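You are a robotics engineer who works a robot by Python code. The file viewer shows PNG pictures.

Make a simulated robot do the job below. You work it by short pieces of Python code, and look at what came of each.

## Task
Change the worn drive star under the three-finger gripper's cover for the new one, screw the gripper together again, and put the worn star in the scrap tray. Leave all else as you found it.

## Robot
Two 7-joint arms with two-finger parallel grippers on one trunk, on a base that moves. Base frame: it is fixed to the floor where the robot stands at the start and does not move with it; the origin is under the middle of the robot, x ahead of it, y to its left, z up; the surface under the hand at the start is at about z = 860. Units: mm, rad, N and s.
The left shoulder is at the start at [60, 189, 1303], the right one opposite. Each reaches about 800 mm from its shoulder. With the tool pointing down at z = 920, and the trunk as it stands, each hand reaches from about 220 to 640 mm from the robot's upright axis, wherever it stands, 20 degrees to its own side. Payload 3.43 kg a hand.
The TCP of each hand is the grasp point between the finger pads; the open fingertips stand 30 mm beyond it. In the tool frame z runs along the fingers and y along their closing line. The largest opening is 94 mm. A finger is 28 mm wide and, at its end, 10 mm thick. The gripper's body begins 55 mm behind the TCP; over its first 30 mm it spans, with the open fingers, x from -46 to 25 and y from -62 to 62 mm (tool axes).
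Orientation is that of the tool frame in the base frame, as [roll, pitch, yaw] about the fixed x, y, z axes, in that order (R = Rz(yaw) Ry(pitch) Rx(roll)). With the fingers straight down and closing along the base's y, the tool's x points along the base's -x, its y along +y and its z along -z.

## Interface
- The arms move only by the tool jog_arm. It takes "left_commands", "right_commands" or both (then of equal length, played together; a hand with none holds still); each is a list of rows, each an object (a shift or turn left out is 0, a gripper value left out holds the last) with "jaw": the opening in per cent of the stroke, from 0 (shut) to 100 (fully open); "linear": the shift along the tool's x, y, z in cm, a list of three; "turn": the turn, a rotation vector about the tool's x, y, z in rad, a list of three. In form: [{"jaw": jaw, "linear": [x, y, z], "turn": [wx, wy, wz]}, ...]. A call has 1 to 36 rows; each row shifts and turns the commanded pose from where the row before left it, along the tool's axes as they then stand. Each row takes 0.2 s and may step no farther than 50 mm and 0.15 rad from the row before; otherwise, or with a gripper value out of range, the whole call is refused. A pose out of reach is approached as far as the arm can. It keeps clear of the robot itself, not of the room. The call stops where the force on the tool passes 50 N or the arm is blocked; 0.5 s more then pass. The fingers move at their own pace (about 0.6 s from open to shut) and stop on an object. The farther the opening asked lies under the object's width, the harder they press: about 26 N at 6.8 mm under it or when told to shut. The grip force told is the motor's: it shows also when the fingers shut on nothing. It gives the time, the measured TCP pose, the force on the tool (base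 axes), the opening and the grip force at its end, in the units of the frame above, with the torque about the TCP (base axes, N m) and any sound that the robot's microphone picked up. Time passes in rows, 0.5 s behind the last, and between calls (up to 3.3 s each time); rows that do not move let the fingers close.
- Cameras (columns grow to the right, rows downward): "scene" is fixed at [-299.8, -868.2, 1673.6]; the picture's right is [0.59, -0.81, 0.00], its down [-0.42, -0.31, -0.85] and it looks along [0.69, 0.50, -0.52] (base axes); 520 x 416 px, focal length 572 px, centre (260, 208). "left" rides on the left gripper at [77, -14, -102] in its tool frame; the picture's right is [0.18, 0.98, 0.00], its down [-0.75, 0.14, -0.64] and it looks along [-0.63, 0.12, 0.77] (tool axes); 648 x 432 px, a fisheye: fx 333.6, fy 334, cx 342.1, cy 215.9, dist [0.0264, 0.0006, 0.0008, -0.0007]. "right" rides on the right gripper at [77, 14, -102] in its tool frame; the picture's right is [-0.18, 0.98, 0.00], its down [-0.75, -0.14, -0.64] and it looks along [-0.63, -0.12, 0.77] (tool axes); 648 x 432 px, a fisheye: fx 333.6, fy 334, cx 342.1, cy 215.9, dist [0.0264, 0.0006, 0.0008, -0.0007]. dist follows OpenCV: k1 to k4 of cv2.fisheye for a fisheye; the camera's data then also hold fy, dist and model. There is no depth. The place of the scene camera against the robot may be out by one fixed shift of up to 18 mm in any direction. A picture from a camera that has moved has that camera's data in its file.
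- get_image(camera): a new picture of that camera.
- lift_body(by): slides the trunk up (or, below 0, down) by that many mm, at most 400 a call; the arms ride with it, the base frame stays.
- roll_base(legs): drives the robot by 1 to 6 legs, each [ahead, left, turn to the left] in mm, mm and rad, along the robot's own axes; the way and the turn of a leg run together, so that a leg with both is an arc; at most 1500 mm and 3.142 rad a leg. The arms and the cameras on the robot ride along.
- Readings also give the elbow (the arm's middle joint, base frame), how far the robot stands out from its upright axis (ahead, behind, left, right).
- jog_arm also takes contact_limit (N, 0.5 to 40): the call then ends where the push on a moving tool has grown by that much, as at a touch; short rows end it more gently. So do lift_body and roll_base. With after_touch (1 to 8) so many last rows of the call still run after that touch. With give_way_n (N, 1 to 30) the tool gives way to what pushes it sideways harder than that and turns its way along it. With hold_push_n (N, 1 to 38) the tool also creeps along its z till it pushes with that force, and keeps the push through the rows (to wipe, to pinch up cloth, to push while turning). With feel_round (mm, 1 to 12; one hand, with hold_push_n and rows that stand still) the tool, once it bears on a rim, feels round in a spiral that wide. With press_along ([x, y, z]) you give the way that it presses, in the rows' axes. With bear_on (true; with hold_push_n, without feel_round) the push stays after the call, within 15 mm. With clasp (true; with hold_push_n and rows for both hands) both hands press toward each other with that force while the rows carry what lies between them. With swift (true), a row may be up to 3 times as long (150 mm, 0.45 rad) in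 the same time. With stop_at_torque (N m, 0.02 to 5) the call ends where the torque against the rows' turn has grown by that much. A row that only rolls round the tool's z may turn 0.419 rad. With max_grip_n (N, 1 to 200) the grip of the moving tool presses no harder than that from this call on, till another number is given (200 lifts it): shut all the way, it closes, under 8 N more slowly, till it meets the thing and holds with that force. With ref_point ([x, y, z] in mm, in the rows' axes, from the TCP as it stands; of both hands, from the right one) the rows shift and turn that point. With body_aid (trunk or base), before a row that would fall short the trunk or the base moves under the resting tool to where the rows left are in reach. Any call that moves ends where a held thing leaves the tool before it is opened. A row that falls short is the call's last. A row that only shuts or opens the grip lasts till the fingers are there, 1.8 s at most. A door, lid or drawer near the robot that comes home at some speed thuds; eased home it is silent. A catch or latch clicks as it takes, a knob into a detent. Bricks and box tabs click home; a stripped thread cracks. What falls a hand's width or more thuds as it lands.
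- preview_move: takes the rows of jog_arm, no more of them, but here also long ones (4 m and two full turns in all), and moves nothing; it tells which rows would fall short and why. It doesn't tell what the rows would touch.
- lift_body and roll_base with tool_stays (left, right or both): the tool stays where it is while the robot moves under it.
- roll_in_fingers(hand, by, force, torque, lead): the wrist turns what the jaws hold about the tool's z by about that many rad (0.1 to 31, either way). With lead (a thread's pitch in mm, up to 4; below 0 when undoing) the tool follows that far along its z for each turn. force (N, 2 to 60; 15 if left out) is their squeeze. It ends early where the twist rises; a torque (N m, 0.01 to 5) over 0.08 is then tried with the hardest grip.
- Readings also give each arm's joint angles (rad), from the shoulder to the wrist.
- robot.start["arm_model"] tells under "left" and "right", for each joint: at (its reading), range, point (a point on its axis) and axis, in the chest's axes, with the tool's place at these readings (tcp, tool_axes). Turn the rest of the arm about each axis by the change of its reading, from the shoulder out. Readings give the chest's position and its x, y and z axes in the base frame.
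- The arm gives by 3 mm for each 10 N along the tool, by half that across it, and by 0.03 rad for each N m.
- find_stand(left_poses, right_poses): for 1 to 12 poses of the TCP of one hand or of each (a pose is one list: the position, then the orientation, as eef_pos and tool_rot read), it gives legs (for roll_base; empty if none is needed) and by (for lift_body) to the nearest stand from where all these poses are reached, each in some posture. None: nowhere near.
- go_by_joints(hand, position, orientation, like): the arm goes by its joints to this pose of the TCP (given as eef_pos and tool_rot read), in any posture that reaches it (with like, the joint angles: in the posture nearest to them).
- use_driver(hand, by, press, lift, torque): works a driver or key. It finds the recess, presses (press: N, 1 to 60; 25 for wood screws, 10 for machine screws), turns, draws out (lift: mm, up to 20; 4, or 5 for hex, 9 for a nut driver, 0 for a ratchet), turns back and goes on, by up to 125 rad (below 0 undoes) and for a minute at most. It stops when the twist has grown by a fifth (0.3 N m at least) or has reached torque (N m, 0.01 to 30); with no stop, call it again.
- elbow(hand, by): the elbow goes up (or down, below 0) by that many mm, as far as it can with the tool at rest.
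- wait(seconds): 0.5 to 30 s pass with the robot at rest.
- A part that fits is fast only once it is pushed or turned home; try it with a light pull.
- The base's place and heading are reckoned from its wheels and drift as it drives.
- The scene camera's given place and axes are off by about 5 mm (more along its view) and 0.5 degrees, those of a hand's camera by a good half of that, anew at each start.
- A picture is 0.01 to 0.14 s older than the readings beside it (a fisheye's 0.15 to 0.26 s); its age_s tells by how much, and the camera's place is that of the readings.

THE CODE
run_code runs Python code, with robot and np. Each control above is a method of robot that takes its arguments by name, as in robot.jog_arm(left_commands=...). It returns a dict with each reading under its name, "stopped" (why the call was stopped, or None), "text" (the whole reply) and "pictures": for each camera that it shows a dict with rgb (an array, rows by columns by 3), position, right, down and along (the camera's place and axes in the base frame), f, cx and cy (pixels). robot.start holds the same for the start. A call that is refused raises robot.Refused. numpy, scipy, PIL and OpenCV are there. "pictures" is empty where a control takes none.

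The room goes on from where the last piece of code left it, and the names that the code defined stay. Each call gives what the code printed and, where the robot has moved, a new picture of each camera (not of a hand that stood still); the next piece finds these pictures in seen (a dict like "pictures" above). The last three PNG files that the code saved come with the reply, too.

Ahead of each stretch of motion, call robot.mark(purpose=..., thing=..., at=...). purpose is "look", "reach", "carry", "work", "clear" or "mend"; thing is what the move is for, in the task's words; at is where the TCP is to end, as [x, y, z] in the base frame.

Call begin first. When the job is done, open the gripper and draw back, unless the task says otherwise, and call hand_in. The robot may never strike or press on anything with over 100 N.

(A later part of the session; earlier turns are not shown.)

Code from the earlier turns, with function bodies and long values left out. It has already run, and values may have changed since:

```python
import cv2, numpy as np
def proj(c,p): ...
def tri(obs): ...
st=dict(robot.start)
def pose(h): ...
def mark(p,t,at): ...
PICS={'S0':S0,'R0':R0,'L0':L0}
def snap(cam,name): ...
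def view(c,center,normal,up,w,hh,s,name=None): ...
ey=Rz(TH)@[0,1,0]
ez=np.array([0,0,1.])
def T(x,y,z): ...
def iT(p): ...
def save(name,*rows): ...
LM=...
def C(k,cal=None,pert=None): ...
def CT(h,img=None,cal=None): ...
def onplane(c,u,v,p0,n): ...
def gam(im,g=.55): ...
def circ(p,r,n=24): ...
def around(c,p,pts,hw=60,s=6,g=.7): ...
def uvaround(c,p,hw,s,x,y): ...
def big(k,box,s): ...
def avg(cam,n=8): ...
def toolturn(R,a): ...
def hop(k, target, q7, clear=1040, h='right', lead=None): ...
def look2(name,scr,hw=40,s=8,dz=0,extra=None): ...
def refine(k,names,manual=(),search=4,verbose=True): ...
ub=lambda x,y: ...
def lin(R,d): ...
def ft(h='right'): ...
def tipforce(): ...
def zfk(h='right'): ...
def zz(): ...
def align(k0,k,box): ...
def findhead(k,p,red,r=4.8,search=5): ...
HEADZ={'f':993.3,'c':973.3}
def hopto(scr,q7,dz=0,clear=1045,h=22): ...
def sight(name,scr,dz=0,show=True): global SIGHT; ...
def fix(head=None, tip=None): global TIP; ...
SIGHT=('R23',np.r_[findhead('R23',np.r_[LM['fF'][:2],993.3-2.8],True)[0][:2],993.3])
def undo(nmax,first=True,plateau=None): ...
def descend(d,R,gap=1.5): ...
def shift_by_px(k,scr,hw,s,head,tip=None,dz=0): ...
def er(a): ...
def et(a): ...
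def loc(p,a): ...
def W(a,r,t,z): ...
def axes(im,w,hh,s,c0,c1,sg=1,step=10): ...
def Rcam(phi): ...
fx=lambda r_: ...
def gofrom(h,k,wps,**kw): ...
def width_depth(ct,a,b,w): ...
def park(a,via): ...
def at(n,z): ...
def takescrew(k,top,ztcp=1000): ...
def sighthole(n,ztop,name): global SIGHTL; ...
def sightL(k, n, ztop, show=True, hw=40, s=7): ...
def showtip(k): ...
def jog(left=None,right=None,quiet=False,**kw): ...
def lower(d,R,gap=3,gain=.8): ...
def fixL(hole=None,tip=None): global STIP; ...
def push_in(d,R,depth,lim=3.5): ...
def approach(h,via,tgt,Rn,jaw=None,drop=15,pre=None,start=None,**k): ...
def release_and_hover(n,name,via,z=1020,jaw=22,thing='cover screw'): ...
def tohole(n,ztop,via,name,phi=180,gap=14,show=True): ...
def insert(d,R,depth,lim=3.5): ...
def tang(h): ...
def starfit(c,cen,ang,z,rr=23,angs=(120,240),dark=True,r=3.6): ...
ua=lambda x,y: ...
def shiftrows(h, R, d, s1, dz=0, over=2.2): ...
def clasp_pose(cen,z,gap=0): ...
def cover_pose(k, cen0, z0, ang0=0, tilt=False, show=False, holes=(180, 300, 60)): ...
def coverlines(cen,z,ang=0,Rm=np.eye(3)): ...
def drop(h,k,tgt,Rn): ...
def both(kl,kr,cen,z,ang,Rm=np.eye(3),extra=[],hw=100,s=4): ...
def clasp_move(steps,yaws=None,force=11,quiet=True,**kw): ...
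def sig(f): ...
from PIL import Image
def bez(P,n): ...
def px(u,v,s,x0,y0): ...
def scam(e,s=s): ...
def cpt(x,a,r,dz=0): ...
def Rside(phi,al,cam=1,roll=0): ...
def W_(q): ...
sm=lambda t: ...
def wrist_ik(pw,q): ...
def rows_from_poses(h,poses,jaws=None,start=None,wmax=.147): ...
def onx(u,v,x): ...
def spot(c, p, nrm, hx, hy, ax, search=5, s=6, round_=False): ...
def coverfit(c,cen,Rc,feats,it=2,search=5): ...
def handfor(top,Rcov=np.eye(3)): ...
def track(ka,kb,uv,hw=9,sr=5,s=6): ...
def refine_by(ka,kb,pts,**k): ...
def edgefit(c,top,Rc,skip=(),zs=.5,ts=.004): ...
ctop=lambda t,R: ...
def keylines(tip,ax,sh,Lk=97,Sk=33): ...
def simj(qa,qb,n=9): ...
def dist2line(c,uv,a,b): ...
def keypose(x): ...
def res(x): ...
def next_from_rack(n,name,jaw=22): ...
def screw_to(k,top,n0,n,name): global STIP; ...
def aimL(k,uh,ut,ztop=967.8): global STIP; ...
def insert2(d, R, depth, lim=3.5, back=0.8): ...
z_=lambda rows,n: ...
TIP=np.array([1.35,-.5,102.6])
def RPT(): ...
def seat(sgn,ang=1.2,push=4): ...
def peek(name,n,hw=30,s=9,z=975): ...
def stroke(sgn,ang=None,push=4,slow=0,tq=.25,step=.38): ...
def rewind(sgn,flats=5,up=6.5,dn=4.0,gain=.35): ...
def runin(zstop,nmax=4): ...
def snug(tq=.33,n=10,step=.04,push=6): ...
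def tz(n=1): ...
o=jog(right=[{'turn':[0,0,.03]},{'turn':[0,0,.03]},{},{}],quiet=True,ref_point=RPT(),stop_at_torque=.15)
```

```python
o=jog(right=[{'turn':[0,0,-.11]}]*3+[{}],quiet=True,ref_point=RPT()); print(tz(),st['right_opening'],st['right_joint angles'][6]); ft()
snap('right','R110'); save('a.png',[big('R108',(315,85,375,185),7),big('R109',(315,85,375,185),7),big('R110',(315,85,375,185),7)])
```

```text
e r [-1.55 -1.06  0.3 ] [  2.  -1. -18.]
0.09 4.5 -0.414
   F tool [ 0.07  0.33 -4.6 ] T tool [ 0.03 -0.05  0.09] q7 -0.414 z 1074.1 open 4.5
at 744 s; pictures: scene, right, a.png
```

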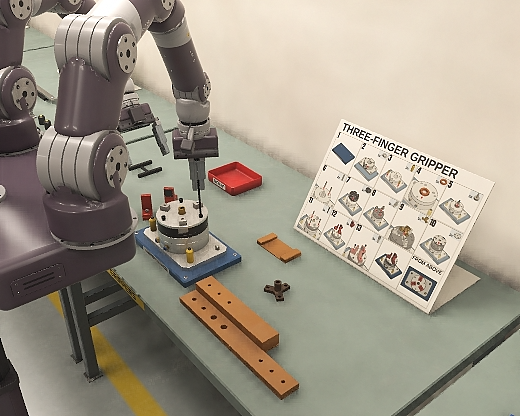

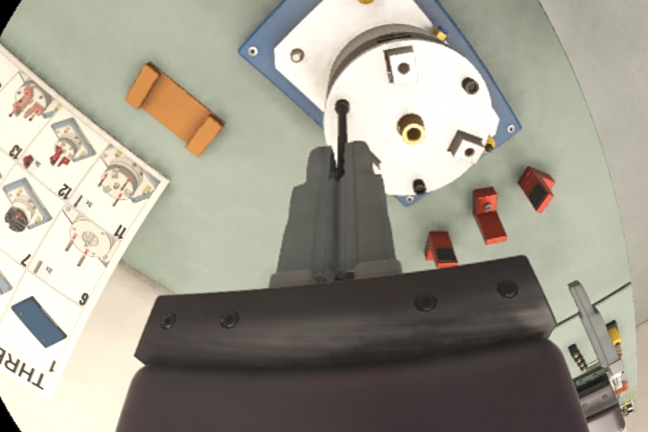

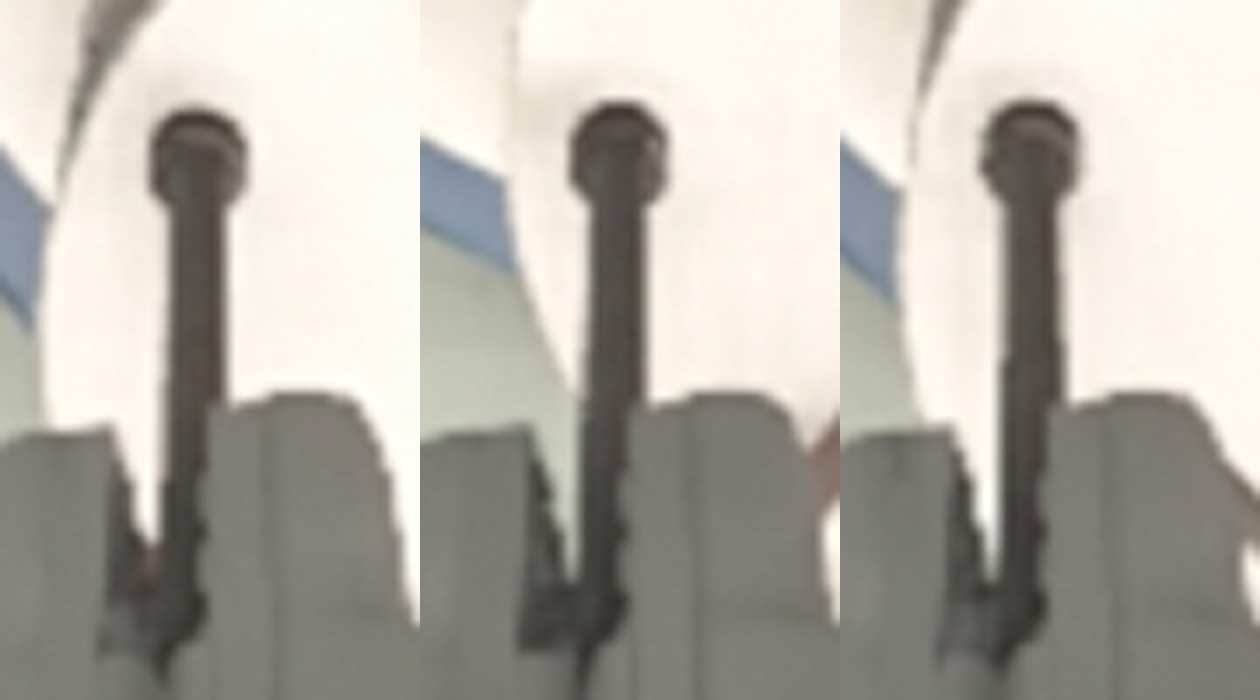

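```python
for k in('R102','R103','R104','R105','R106','R107','R108','R109','R110'):
    ob=refine(k,['bL','bF','bR','B1','B2','B3','B4'],search=4,verbose=False); c=C(k); p,R=c['tool']
    Pq=np.array([LM[o_[1]] for o_ in ob]); U=np.array([o_[2:4] for o_ in ob])
    print(k,len(ob),'tip',iT(p+R@TIP).round(1),'reading z',round(PICS[k]['tool'][0][2]-TIP[2],1),'rms',np.sqrt(np.mean((proj(c,Pq)-U)**2)).round(2))
snap('left','L110'); refine('L110',['bL','bF','B1','B4'],search=5,verbose=False)
save('a.png',[around(C(k),at('cR',975),[circ(T(537.3,33.9,z_),4.4) for z_ in(967.8,973.3)],10,22,.8) for k in('L106','L107','L110')])
```

```text
R102 7 tip [536.9  33.5 979.6] reading z 978.1 rms 0.67
R103 4 tip [536.5  32.7 977.6] reading z 977.7 rms 0.61
R104 2 tip [536.9  33.3 975.7] reading z 976.2 rms 1.83
R105 2 tip [536.4  33.7 973.8] reading z 973.5 rms 1.78
Traceback (most recent call last):
  File "code165", line 4, in <module>
    print(k,len(ob),'tip',iT(p+R@TIP).round(1),'reading z',round(PICS[k]['tool'][0][2]-TIP[2],1),'rms',np.sqrt(np.mean((proj(c,Pq)-U)**2)).round(2))
                                                                                                                        ~~~~^^^^^^
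  File "code3", line 19, in proj
    q=(p-np.array(c['position']))@np.linalg.inv(camR(c)).T
       ~^~~~~~~~~~~~~~~~~~~~~~~~
ValueError: operands could not be broadcast together with shapes (0,) (3,)
at 744 s; pictures: none, as the robot has not moved
```

```python
snap('left','L110'); refine('L110',['bL','bF','B1','B4'],search=5,verbose=False)
ks=('L103','L105','L106','L107','L108','L110')
save('a.png',[gam(view(C(k),T(537.3,33.9,1010),ey,ez,36,100,7),.7) for k in ks])
im=np.array(Image.open('a.png')); 
for z in(967.8,973.3,977.8,1040,1045,1050):
    y=int(round((1060-z)*7)); im[y,::3]=(255,0,255); cv2.putText(im,str(z),(2,y-2),0,.4,(255,0,255),1)
Image.fromarray(im).save('a.png')
```

```text
at 744 s; pictures: a.png
```

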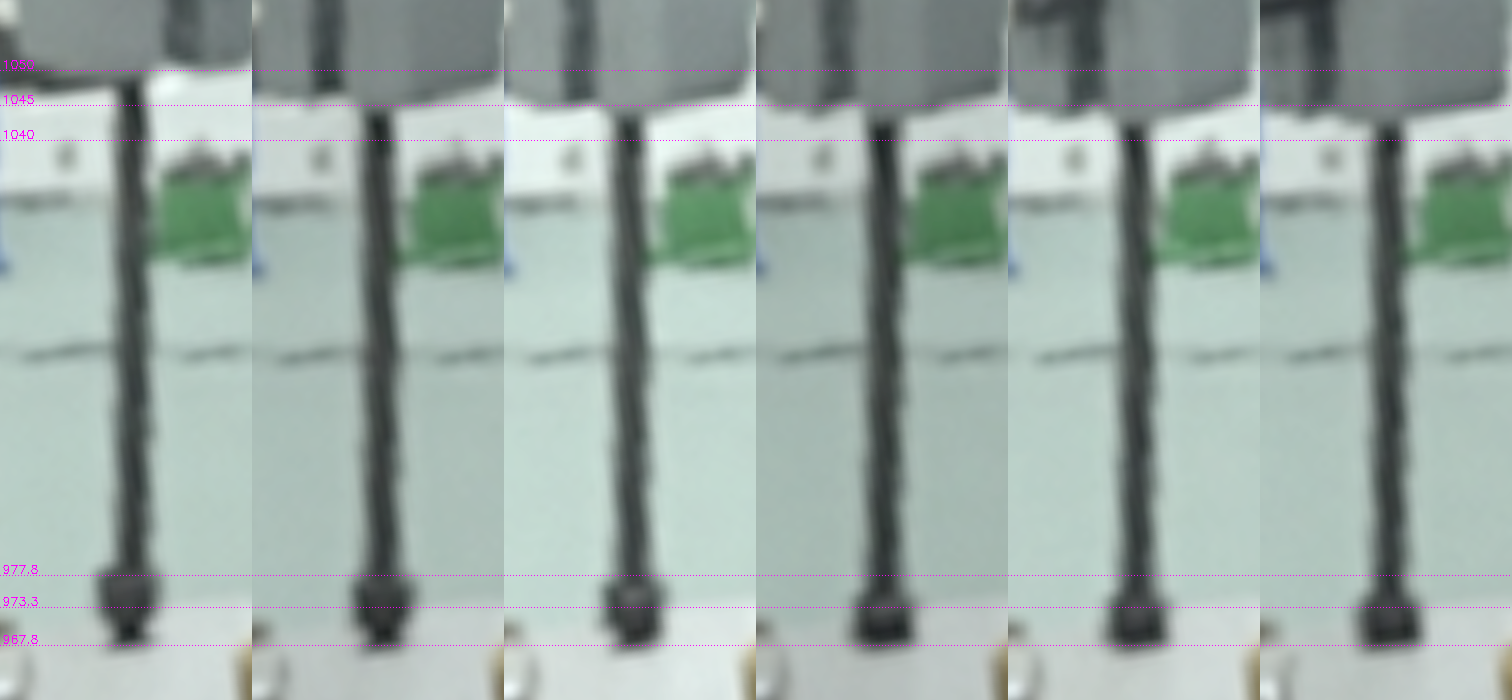

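```python
for i in range(3):
    o=jog(right=[{'turn':[0,0,-.03]},{},{}],quiet=True,ref_point=RPT()); print(tz(),st['right_opening'],st['right_joint angles'][6])
    if tz()>.2: break
```

```text
e r [-0.73 -1.27  0.6 ] [  5.  -1. -22.]
0.07 4.6 -0.445
   e r [-0.68 -1.27  0.6 ] [  7.  -0. -20.]
0.16 4.6 -0.478
   e r [-0.57 -1.16  0.6 ] [  7.   3. -22.]
0.22 4.6 -0.51
at 746 s; pictures: scene, right
```

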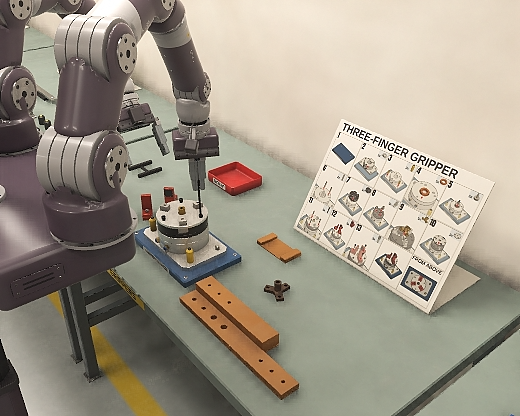

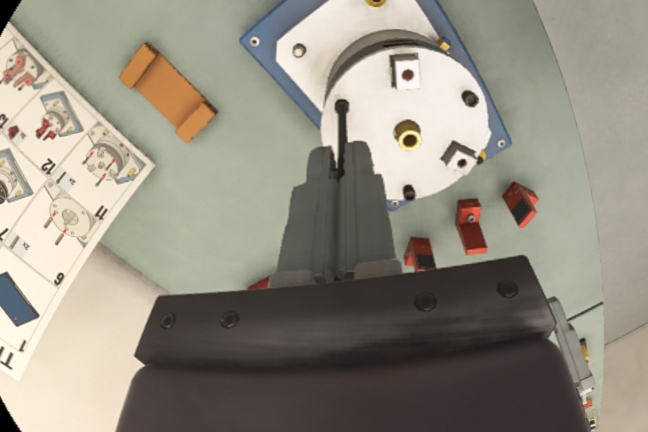

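```python
o=jog(right=[{'turn':[0,0,.14]},{'turn':[0,0,.14]},{'turn':[0,0,.09]},{'turn':[0,0,.06]},{},{}],quiet=True,ref_point=RPT()); print(tz(),st['right_joint angles'][6])
def leave(back=.21,up=8):
    o=jog(right=[{'turn':[0,0,-back/2]},{'turn':[0,0,-back/2]},{'linear':[0,0,-up/20]},{'linear':[0,0,-up/20]}],quiet=True,ref_point=RPT()); print('out',tz(),tipforce().round(1))
leave()
LM['cN'][:2]=LM['gN'][:2]; LM['cL'][:2]=LM['gL'][:2]
o=hopto('cN',-2.7,dz=4.3,clear=1008)
def sight2(name,n,ztop,show=True):
    # head and tip from both hands' cameras
    global SIGHT
    d,R=sight(name,n,dz=ztop-HEADZ[n[0]],show=False); k,top=SIGHT; c=C(k); p,R=c['tool']; tip=p+R@TIP
    snap('left','L'+name); refine('L'+name,['bL','bF','B1','B4'],search=5,verbose=False); cl=C('L'+name)
    save('a.png',[around(c,top,[circ(top,4.5),tip],32,10),around(cl,top+[0,0,8],[circ(top,4.5),circ(tip,2.2),np.array([tip,p])],32,10)])
    return d,R
d,R=sight2('111','cN',977.6)
```

```text
e r [-0.52 -1.42 -0.2 ] [-1. -5. -2.]
-0.229 -0.08
   e r [-1.95 -0.49 -2.9 ] [  2.  -3. -13.]
out 0.01 [ 0.1 -0.   0. ]
t 751.1 stopped: None
  right [466.3, -50.8, 1104.1] [-3.14, 0.006, 0.089] F [0.7, -0.3, -0.1] T [0.01, 0.0, 0.01] open 4.6 25.7 q [-0.805, 0.344, 0.548, 1.717, 0.01, 0.538, -2.71]
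  > right joints allow a turn about the tool's z of: [5.585, -0.175]
   e r [-1.43 -0.35 -1.13] [  2.   3. -16.]
head-tip [ -0.24   2.2  -23.85] score 101 vs map [-1.81  0.5 ] lean [-7.59 -0.63]
at 751 s; pictures: scene, right, a.png
```

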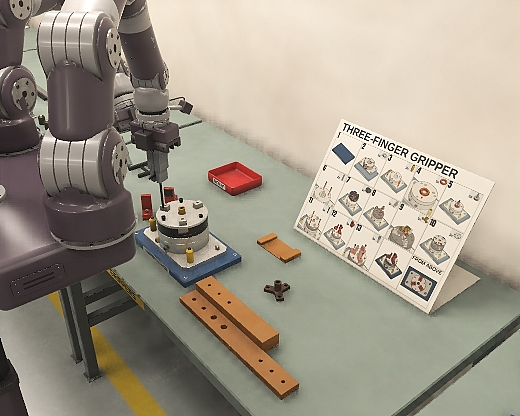

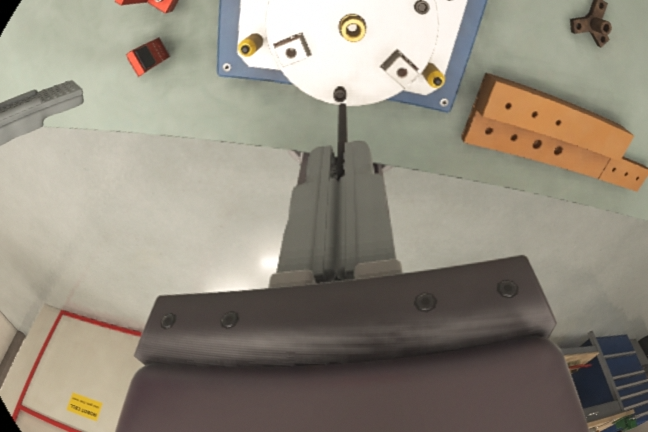

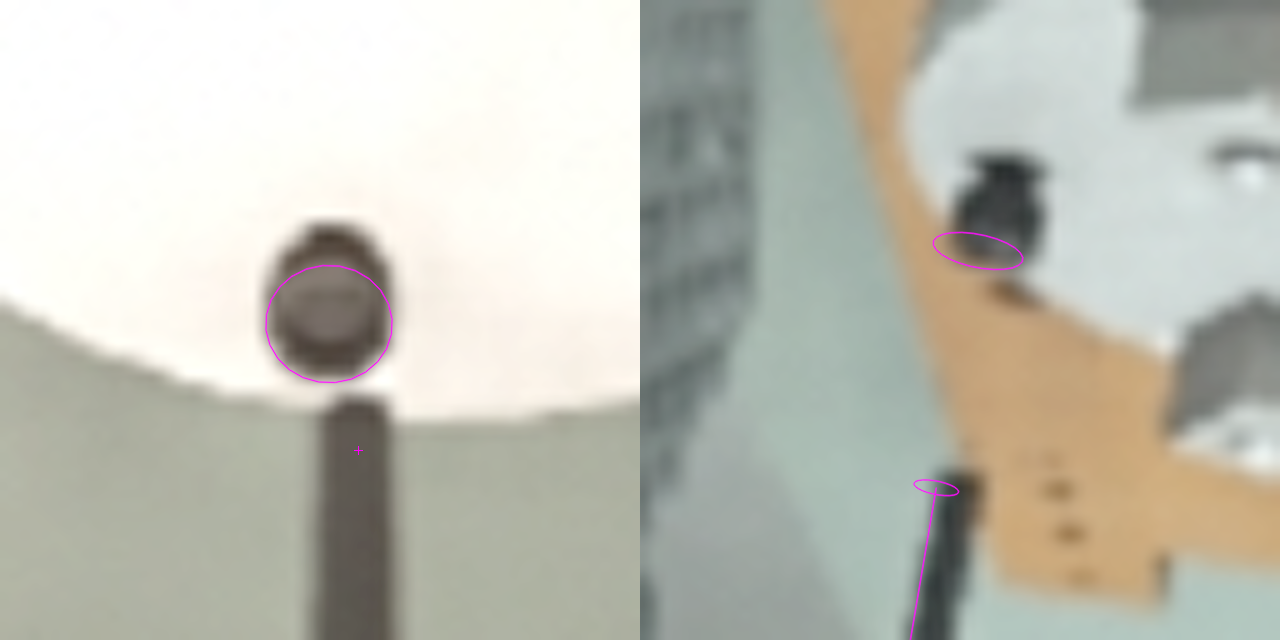

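```python
def tri2(name,hr,tr,hl,tl,marks=('bL','bF','bR','B1','B2','B3','B4')):
    global TIP
    k,top=SIGHT; c0_=C(k); cl=C('L'+name)
    uh=uvaround(c0_,top,32,10,*hr); ut=uvaround(c0_,top,32,10,*tr); vh=uvaround(cl,top+[0,0,8],32,10,hl[0]-640,hl[1]); vt=uvaround(cl,top+[0,0,8],32,10,tl[0]-640,tl[1])
    refine(k,list(marks),search=5,verbose=False); cr=C(k); p,R=cr['tool']
    ph,r1=tri([(cr,*uh),(cl,*vh)]); pt,r2=tri([(cr,*ut),(cl,*vt)])
    t2=onplane(CT('right'),*ut,np.array([0,0,TIP[2]]),ez)
    print('head',iT(ph),r1,'tip',iT(pt),r2,'tip in tool',R.T@(pt-p),'at old depth',t2,'d',iT(ph-pt)); TIP=t2
    return ph-pt,R,ph
d,R,ph=tri2('111',(329,320),(357,427),(992,246),(961,477))
```

```text
head [463.62  76.5  976.81] [array([-0. ,  0.1]), array([ 0., -0.])] tip [ 464.86   74.61 1000.07] [array([-0. ,  0.1]), array([ 0.1, -0. ])] tip in tool [  2.37  -0.39 104.01] at old depth [  2.97  -0.26 102.6 ] d [ -1.24   1.89 -23.26]
at 751 s; pictures: none, as the robot has not moved
```

```python
TIP=np.array([2.7,-.33,103.2])
def down_to(d,R,name,n,gap=1.3):
    h=-d[2]-gap
    o=jog(right=[lin(R,[d[0],d[1],-h*.4]),lin(R,[0,0,-h*.42]),lin(R,[0,0,-h*.18]),{}],quiet=True); peek(name,n,hw=22,s=13,z=HEADZ[n[0]]+3)
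down_to(d,R,'112','cN')
```

```text
e r [-2.05  0.19  0.13] [  1.   5. -17.]
at 752 s; pictures: scene, right, a.png
```

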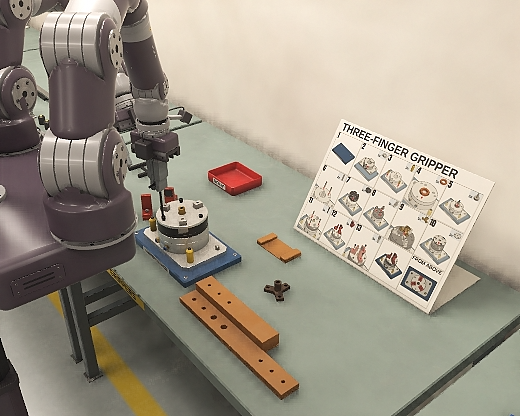

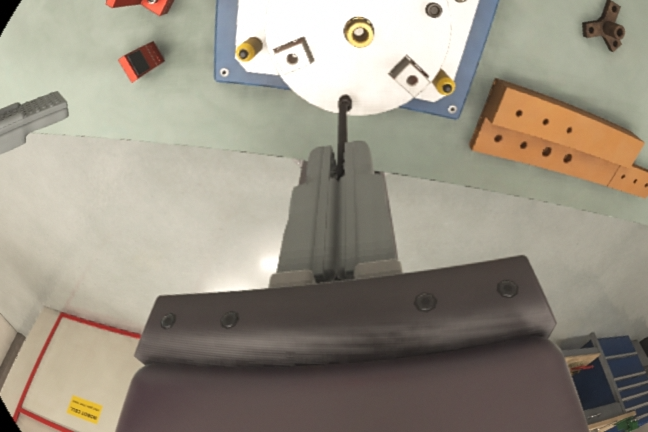

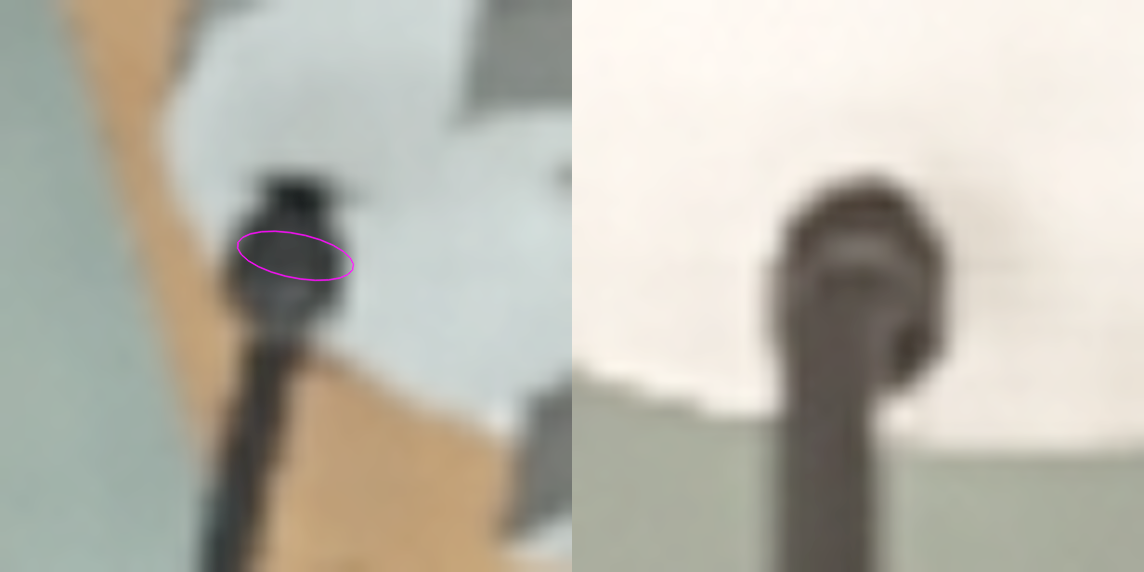

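```python
o=jog(right=[{'linear':[0,.17,0]},{}],quiet=True)
peek('113','cN',hw=22,s=13,z=976.3)
```

```text
e r [-1.42  0.25 -1.87] [  3.   6. -17.]
at 753 s; pictures: scene, a.png
```

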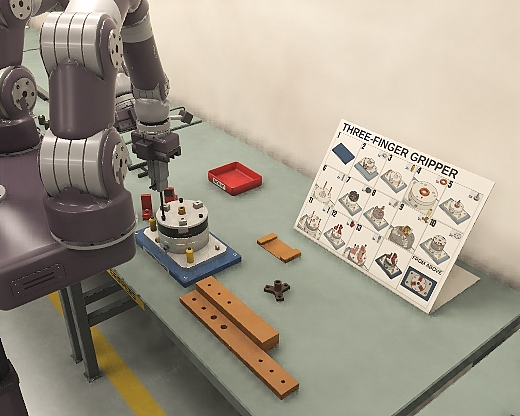

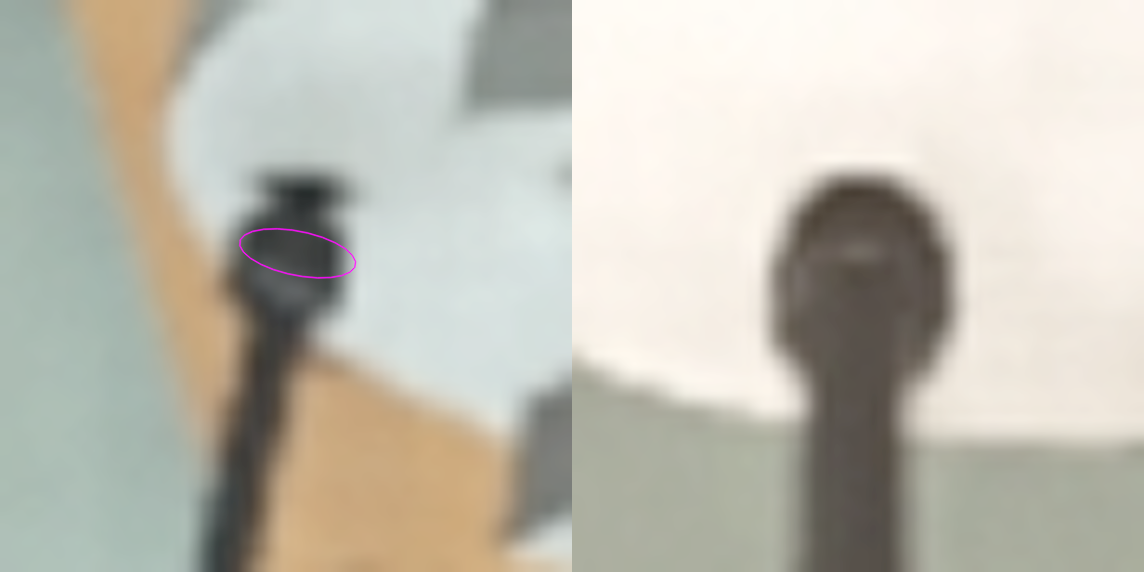

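```python
p,R=pose('right'); mark('work','cover screw',p-[0,0,7]); print(zz()-TIP[2])
o=stroke(1,slow=9,step=.3,tq=.2)
peek('114','cN',hw=22,s=13,z=976.3)
```

```text
979.1153172521786
  stroke 5.46 tip force [-1.2 -0.1 -5.9] Tz -0.009 tip z 974.5 open 4.6 None []
at 758 s; pictures: scene, right, a.png
```

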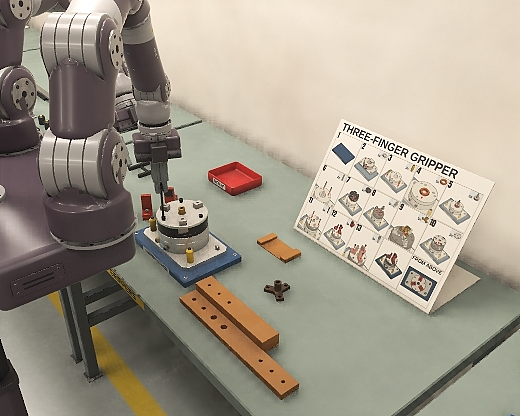

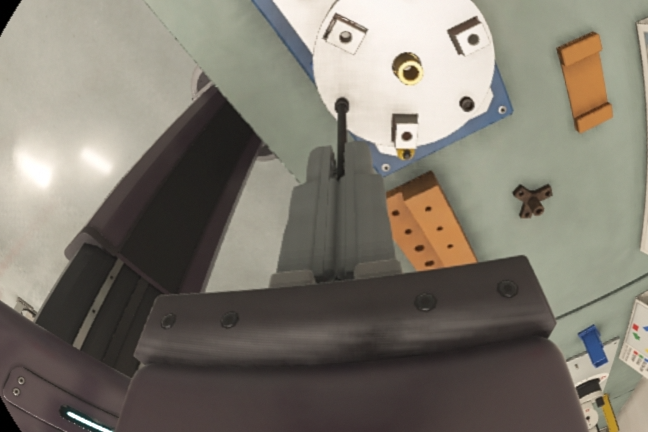

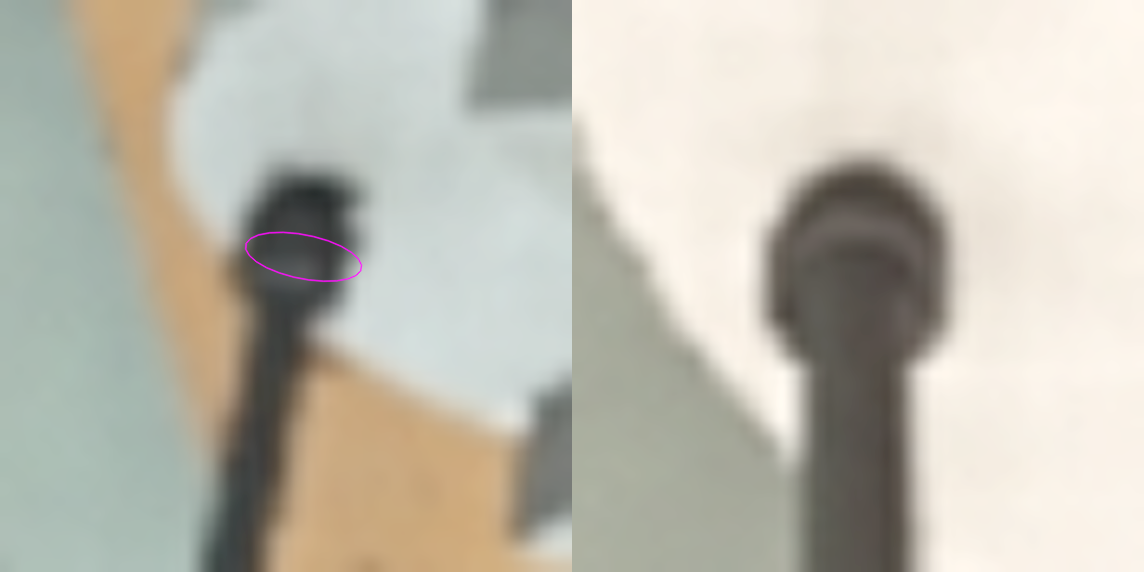

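```python
def tip_from_head(name,zhead):
    # with the key in the socket, the head's outline gives the tip's place in the hand
    k='R'+name; c=CT('right',k); g=PICS[k]['rgb'].astype(float).mean(2); S=8; u0,v0=330,90
    sub=cv2.resize(g[v0:v0+32,u0:u0+26],None,fx=S,fy=S,interpolation=cv2.INTER_CUBIC); thr=(np.percentile(sub,5)+np.percentile(sub,80))/2; m=sub<thr
    ys,xs=np.nonzero(m); w=m.sum(1); rows=np.nonzero(w>.8*w.max())[0]; yc=rows.mean(); xc=np.mean([np.nonzero(m[r_])[0].mean() for r_ in rows])
    return onplane(c,u0+(xc+.5)/S-.5,v0+(yc+.5)/S-.5,np.array([0,0,zhead]),ez)
print('before',tip_from_head('106',101.5),tip_from_head('108',102.5),tip_from_head('114',102.5))
o=jog(right=[{'linear':[.18,0,0]},{'linear':[.17,0,0]},{},{}],quiet=True); f=tipforce(); print(f)
b=float(np.clip(f[0]*.4,-1.8,0)); o=jog(right=[{'linear':[b/10,0,0]},{},{}],quiet=True); print(tipforce())
snap('right','R115'); print('after',tip_from_head('115',102.5))
save('a.png',[big('R114',(315,85,375,185),7),big('R115',(315,85,375,185),7)])
```

```text
before [  1.95  -0.55 101.5 ] [  2.1   -0.16 102.5 ] [  0.74  -1.86 102.5 ]
   e r [-0.45  0.74  0.91] [-5.  3. -5.]
[-2.17  0.35 -5.88]
   e r [-0.07  1.35  0.91] [-2.  3. -1.]
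[-1.47 -0.32 -3.09]
after [  0.69  -0.44 102.5 ]
at 760 s; pictures: scene, a.png
```

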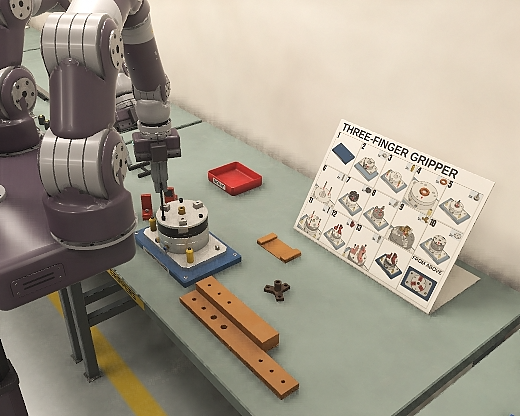

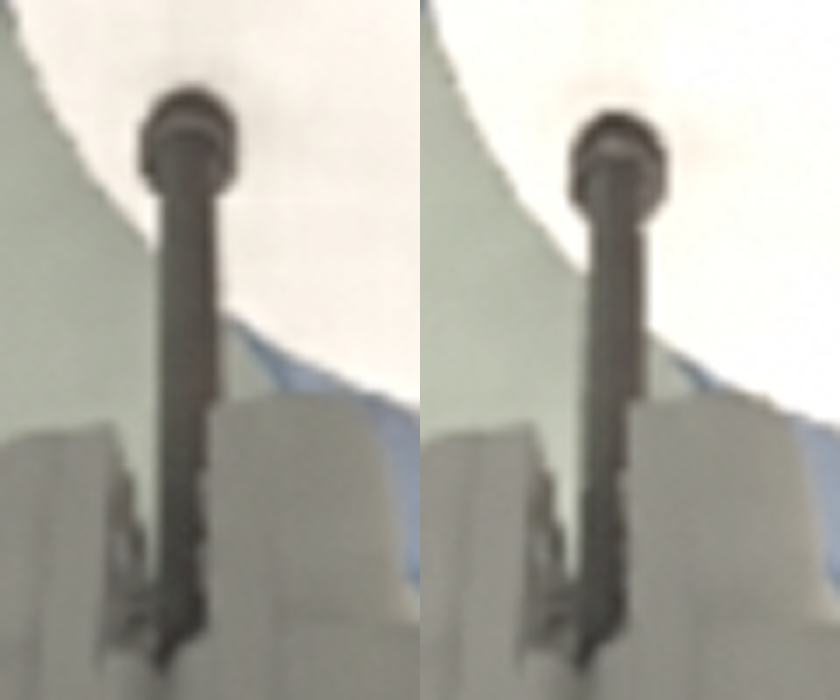

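```python
TIP=np.array([.4,-.4,103.])
def runin(nmax,tq=.15,step=.38):
    for i in range(nmax):
        f=rewind(1,dn=3.5)
        if f[2]<-3:
            print('  not in at once'); o=stroke(1,slow=9,tq=tq,step=step)
        else: o=stroke(1,tq=tq,step=step)
        if o['stopped']: break
    return o
o=runin(3)
peek('116','cN',hw=22,s=13,z=974.3)
```

```text
e r [ 0.22 -0.91 -1.6 ] [ 2. -4.  0.]
  set in: tip force [-0.7 -0.5  1. ] tip z 976.6 q7 -2.536 None
  stroke 5.29 tip force [-0.3 -0.9 -2.5] Tz 0.009 tip z 974.5 open 4.6 None []
   e r [ 1.33 -1.51 -0.5 ] [8. 3. 1.]
  set in: tip force [-0.4 -1.2 -0.5] tip z 974.3 q7 -2.548 None
  stroke 5.31 tip force [-0.9 -0.6 -1.3] Tz -0.02 tip z 970.7 open 4.6 None []
   e r [ 0.79 -1.55  1.59] [ 3. -4.  1.]
  set in: tip force [-1.2  0.5 -5.3] tip z 974.5 q7 -2.525 None
  not in at once
  stroke 5.27 tip force [-1.  -1.3 -1.8] Tz 0.0 tip z 971.7 open 4.6 None []
at 783 s; pictures: scene, a.png
```

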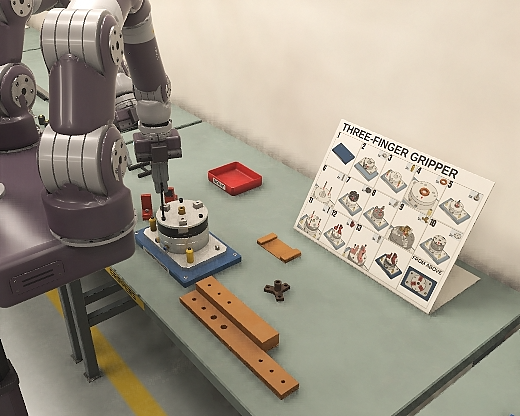

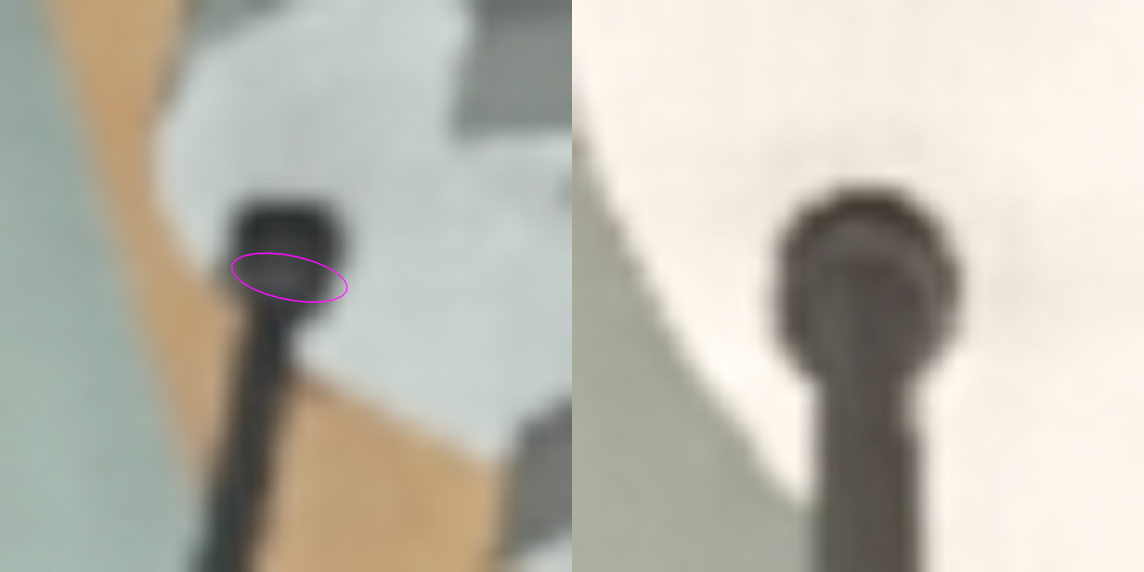

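```python
o=runin(2,tq=.13,step=.27)
peek('117','cN',hw=22,s=13,z=974.3)
```

```text
e r [ 0.21  0.16 -1.51] [ 3. -3. 12.]
  set in: tip force [ 0.2  0.1 -2.6] tip z 973.1 q7 -2.55 None
  stroke 5.3 tip force [-1.9 -1.1 -1.6] Tz -0.028 tip z 970.8 open 4.6 None []
   e r [ 0.09  1.46 -1.11] [ -5. -13.  -4.]
  set in: tip force [ 0.2  0.9 -3.3] tip z 972.8 q7 -2.503 None
  not in at once
  stroke 5.23 tip force [-1.1 -0.8 -3.3] Tz -0.1 tip z 970.6 open 4.6 None []
at 802 s; pictures: scene, a.png
```

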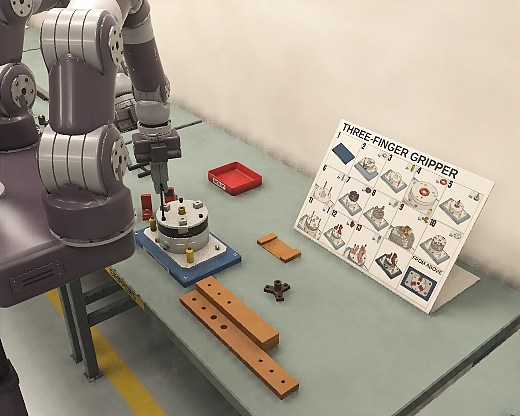

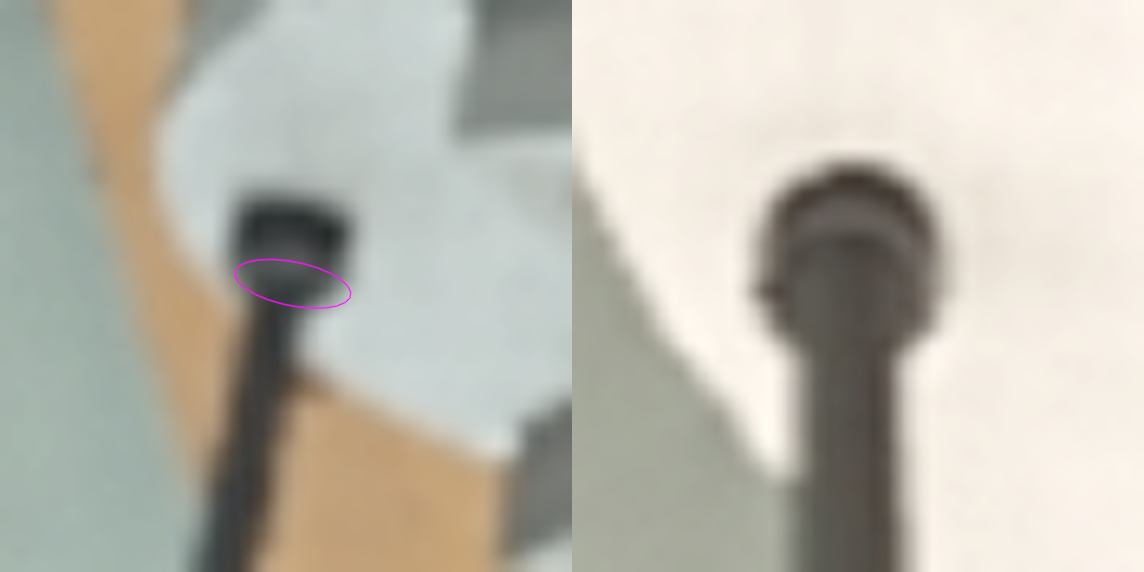

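```python
def rewind(sgn,flats=5,up=6.5,dn=4.0,gain=.35,extra=.1,relax=0):
    f=tipforce(); c=np.clip(f[:2]*gain,-1,1); a=-sgn*(flats*np.pi/3+extra-relax); n=int(np.ceil(abs(a)/.41))
    rows=[{'linear':[float(c[0]/10),float(c[1]/10),-up/10],'turn':[0,0,-sgn*relax]},{}]+[{'turn':[0,0,a/n]}]*n+[{},{'linear':[0,0,dn/20]},{'linear':[0,0,dn/20]},{},{}]
    o=jog(right=rows,quiet=True,ref_point=RPT()); f=tipforce(); print('  set in: tip force',f.round(1),'tip z',round(zz()-TIP[2],1),'q7',st['right_joint angles'][6],o['stopped'])
    return f
f=rewind(1,flats=3,dn=4.5,extra=.14,relax=.1)
def tighten(goal=.27,step=.1,n=4,nmax=6,push=5):
    for i in range(nmax):
        q7=st['right_joint angles'][6]
        if q7+step*n>2.9: print('  out of travel'); return False
        o=jog(right=[{'turn':[0,0,step]}]*n+[{}],hold_push_n=push,stop_at_torque=.36+tz(),quiet=True,ref_point=RPT())
        print('  q7',st['right_joint angles'][6],'Tz',tz(),'tip z',round(zz()-TIP[2],1),'force',tipforce().round(1),'open',st['right_opening'],o['stopped'] and o['stopped'][:45],[l_ for l_ in o['text'].split('\n') if 'heard' in l_])
        if o['stopped'] or -tz()>=goal: return True
    return False
tighten()
```

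```text
e r [ 1.45  0.22 -0.4 ] [ 7. -9.  3.]
  set in: tip force [-0.3  0.1 -2.4] tip z 972.2 q7 -0.55 None
  q7 -0.154 Tz -0.01 tip z 972.2 force [ 0.1 -0.1 -5. ] open 4.6 None []
  q7 0.257 Tz -0.02 tip z 972.4 force [ 0.3 -0.6 -5. ] open 4.6 None []
  q7 0.651 Tz -0.04 tip z 970.9 force [-0.3  0.5 -2. ] open 4.6 None []
  q7 1.045 Tz -0.01 tip z 971.7 force [ 0.5  0.4 -4.5] open 4.6 None []
  q7 1.436 Tz 0.04 tip z 971.4 force [-0.1  0.  -3.5] open 4.6 None []
  q7 1.843 Tz -0.11 tip z 968.4 force [-0.6 -0.8 -4.6] open 4.6 None []
at 812 s; pictures: scene, right
```

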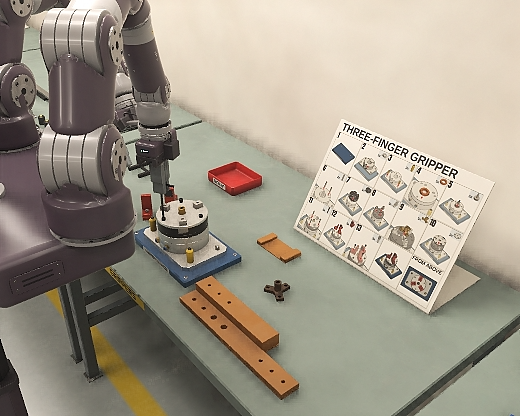

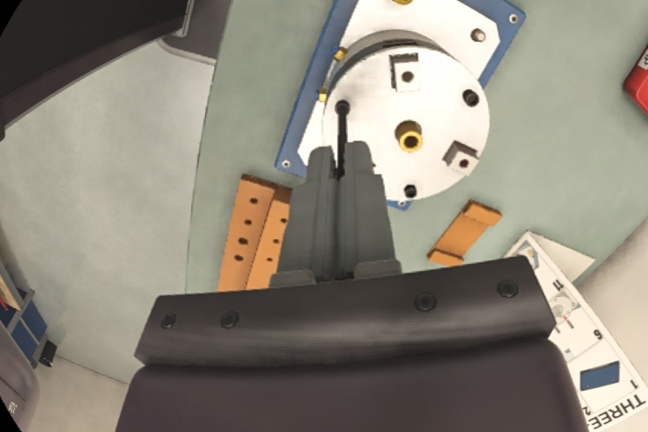

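```python
tighten(n=2,nmax=5)
```

```text
q7 2.046 Tz -0.119 tip z 968.2 force [-1.  -0.9 -6. ] open 4.6 None []
  q7 2.238 Tz -0.159 tip z 968.6 force [-0.9 -0.6 -1.8] open 4.6 None []
  q7 2.436 Tz -0.239 tip z 968.9 force [-2.  -0.7 -5.9] open 4.7 None []
  q7 2.623 Tz -0.209 tip z 968.6 force [-1.3 -1.6 -4.9] open 4.7 None []
  q7 2.838 Tz -0.271 tip z 968.7 force [-0.6 -1.8 -4.2] open 4.8 None []
at 817 s; pictures: scene, right
```

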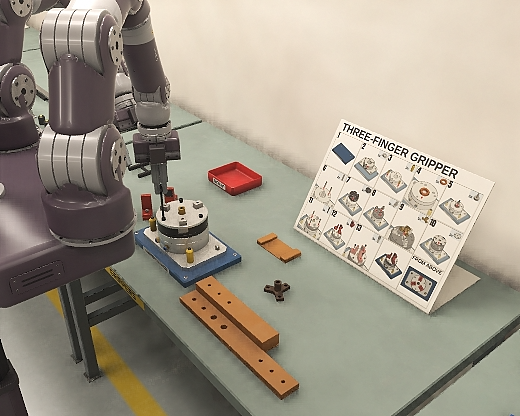

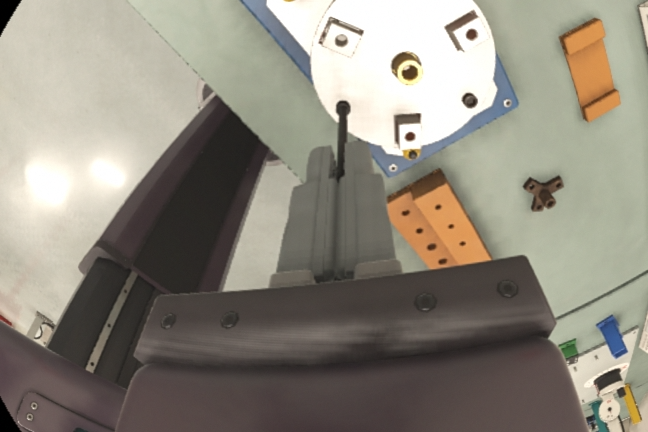

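```python
o=jog(right=[{'turn':[0,0,.06]},{'turn':[0,0,.06]},{},{}],quiet=True,ref_point=RPT()); print(tz(),st['right_joint angles'][6],st['right_opening'])
leave(up=9)
o=hopto('cL',-2.7,dz=4.0,clear=1008)
d,R=sight2('118','cL',977.3)
```

```text
e r [-0.08 -0.96  0.3 ] [1. 0. 1.]
-0.27 2.957 4.8
   e r [ 0.83 -1.66 -0.5 ] [-2. -5. -8.]
out -0.01 [-0.   0.1 -0.1]
t 822.7 stopped: None
  right [549.8, -28.3, 1102.0] [-3.135, -0.002, 0.037] F [1.0, -0.3, -0.2] T [0.01, 0.01, 0.01] open 4.5 26.1 q [-0.754, 0.595, 0.45, 1.381, 0.009, 0.71, -2.707]
  > right joints allow a turn about the tool's z of: [5.585, -0.175]
   e r [ 2.15 -1.6  -0.49] [ 5. -5. -7.]
head-tip [  0.8    0.16 -21.12] score 92 vs map [1.72 0.53] lean [-0.69  7.17]
at 823 s; pictures: scene, right, a.png
```

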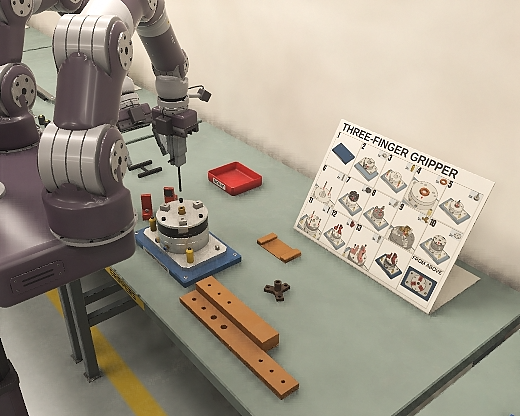

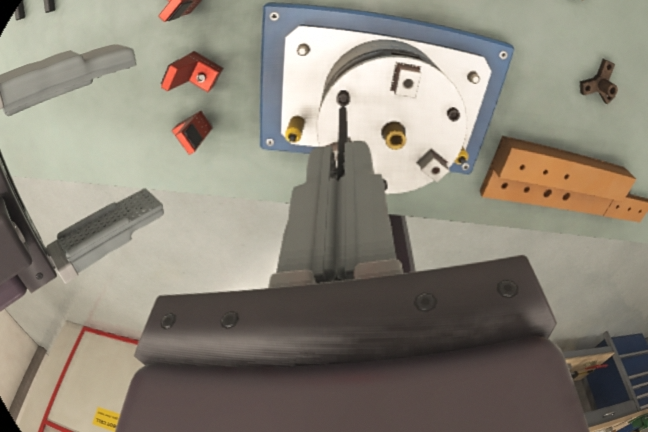

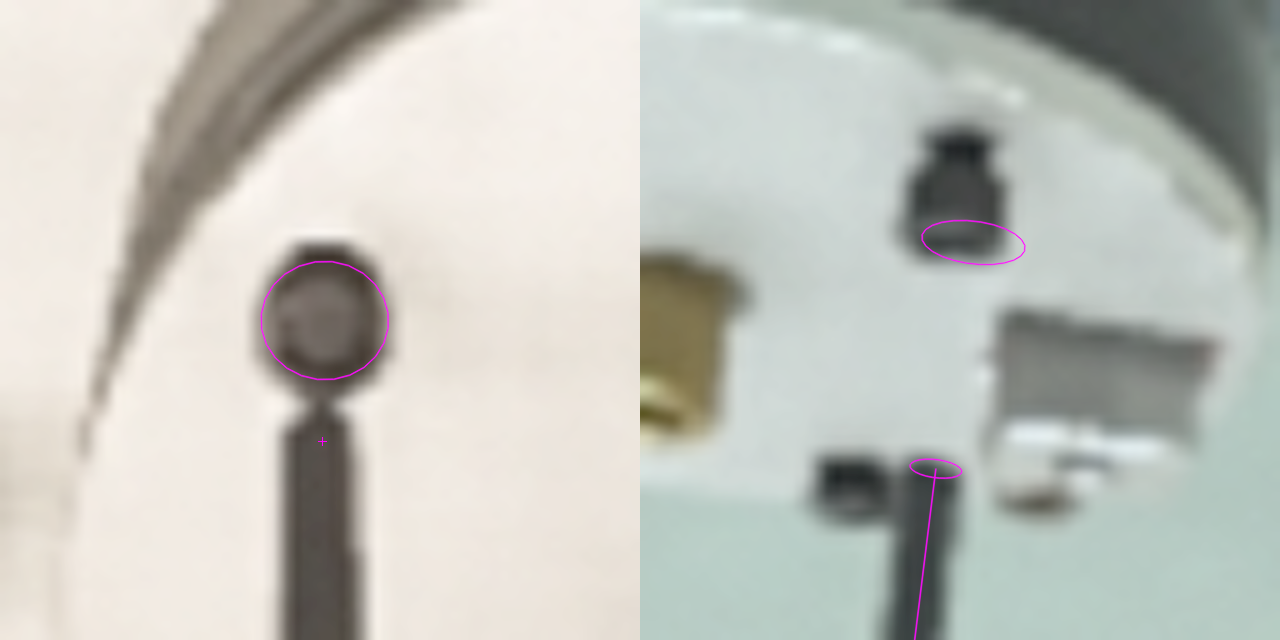

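```python
d,R,ph=tri2('118',(323,329),(318,442),(951,241),(930,468))
down_to(d,R,'119','cL')
```

```text
head [537.22 118.49 977.14] [array([0.1, 0.8]), array([ 0.6, -0.2])] tip [537.45 118.69 998.45] [array([0. , 0.2]), array([ 0.2, -0.1])] tip in tool [  0.17  -0.7  103.11] at old depth [  0.38  -0.67 103.  ] d [ -0.23  -0.2  -21.31]
   e r [ 0.67  0.38 -0.68] [ 5. -5. -9.]
at 824 s; pictures: scene, right, a.png
```

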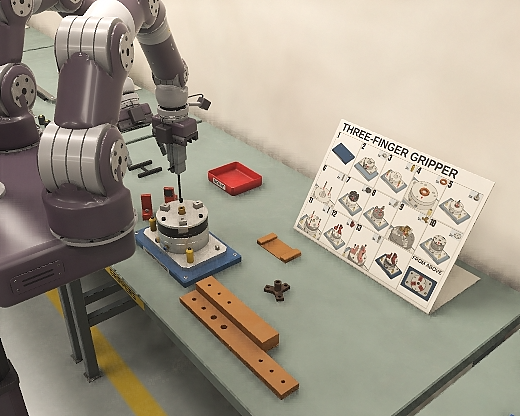

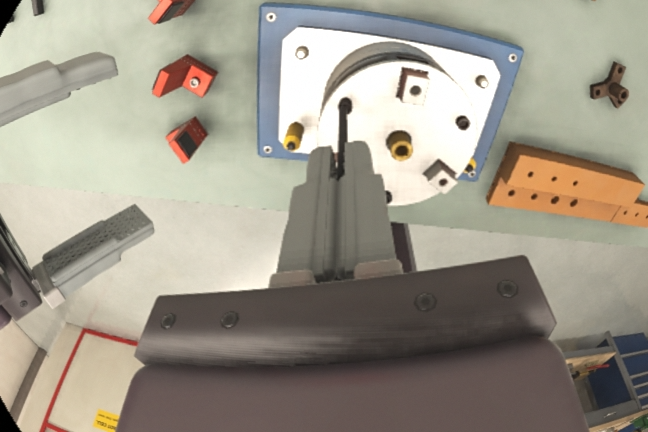

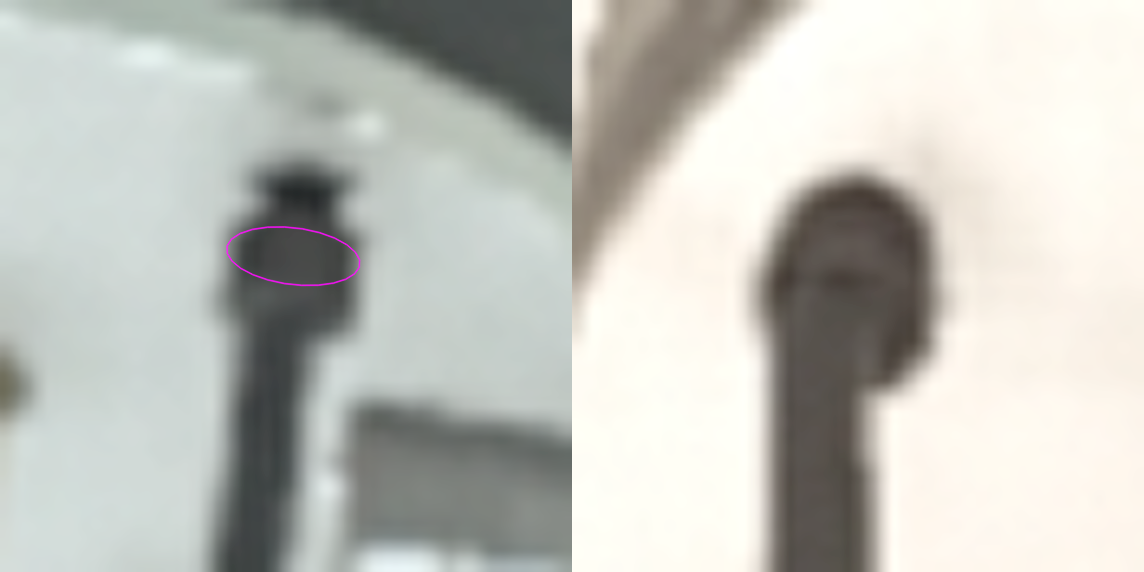

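```python
o=jog(right=[{'linear':[.03,.165,0]},{}],quiet=True)
peek('120','cL',hw=22,s=13,z=976.3)
```

```text
e r [ 1.25 -0.87 -1.28] [ 5. -3. -9.]
at 824 s; pictures: scene, a.png
```

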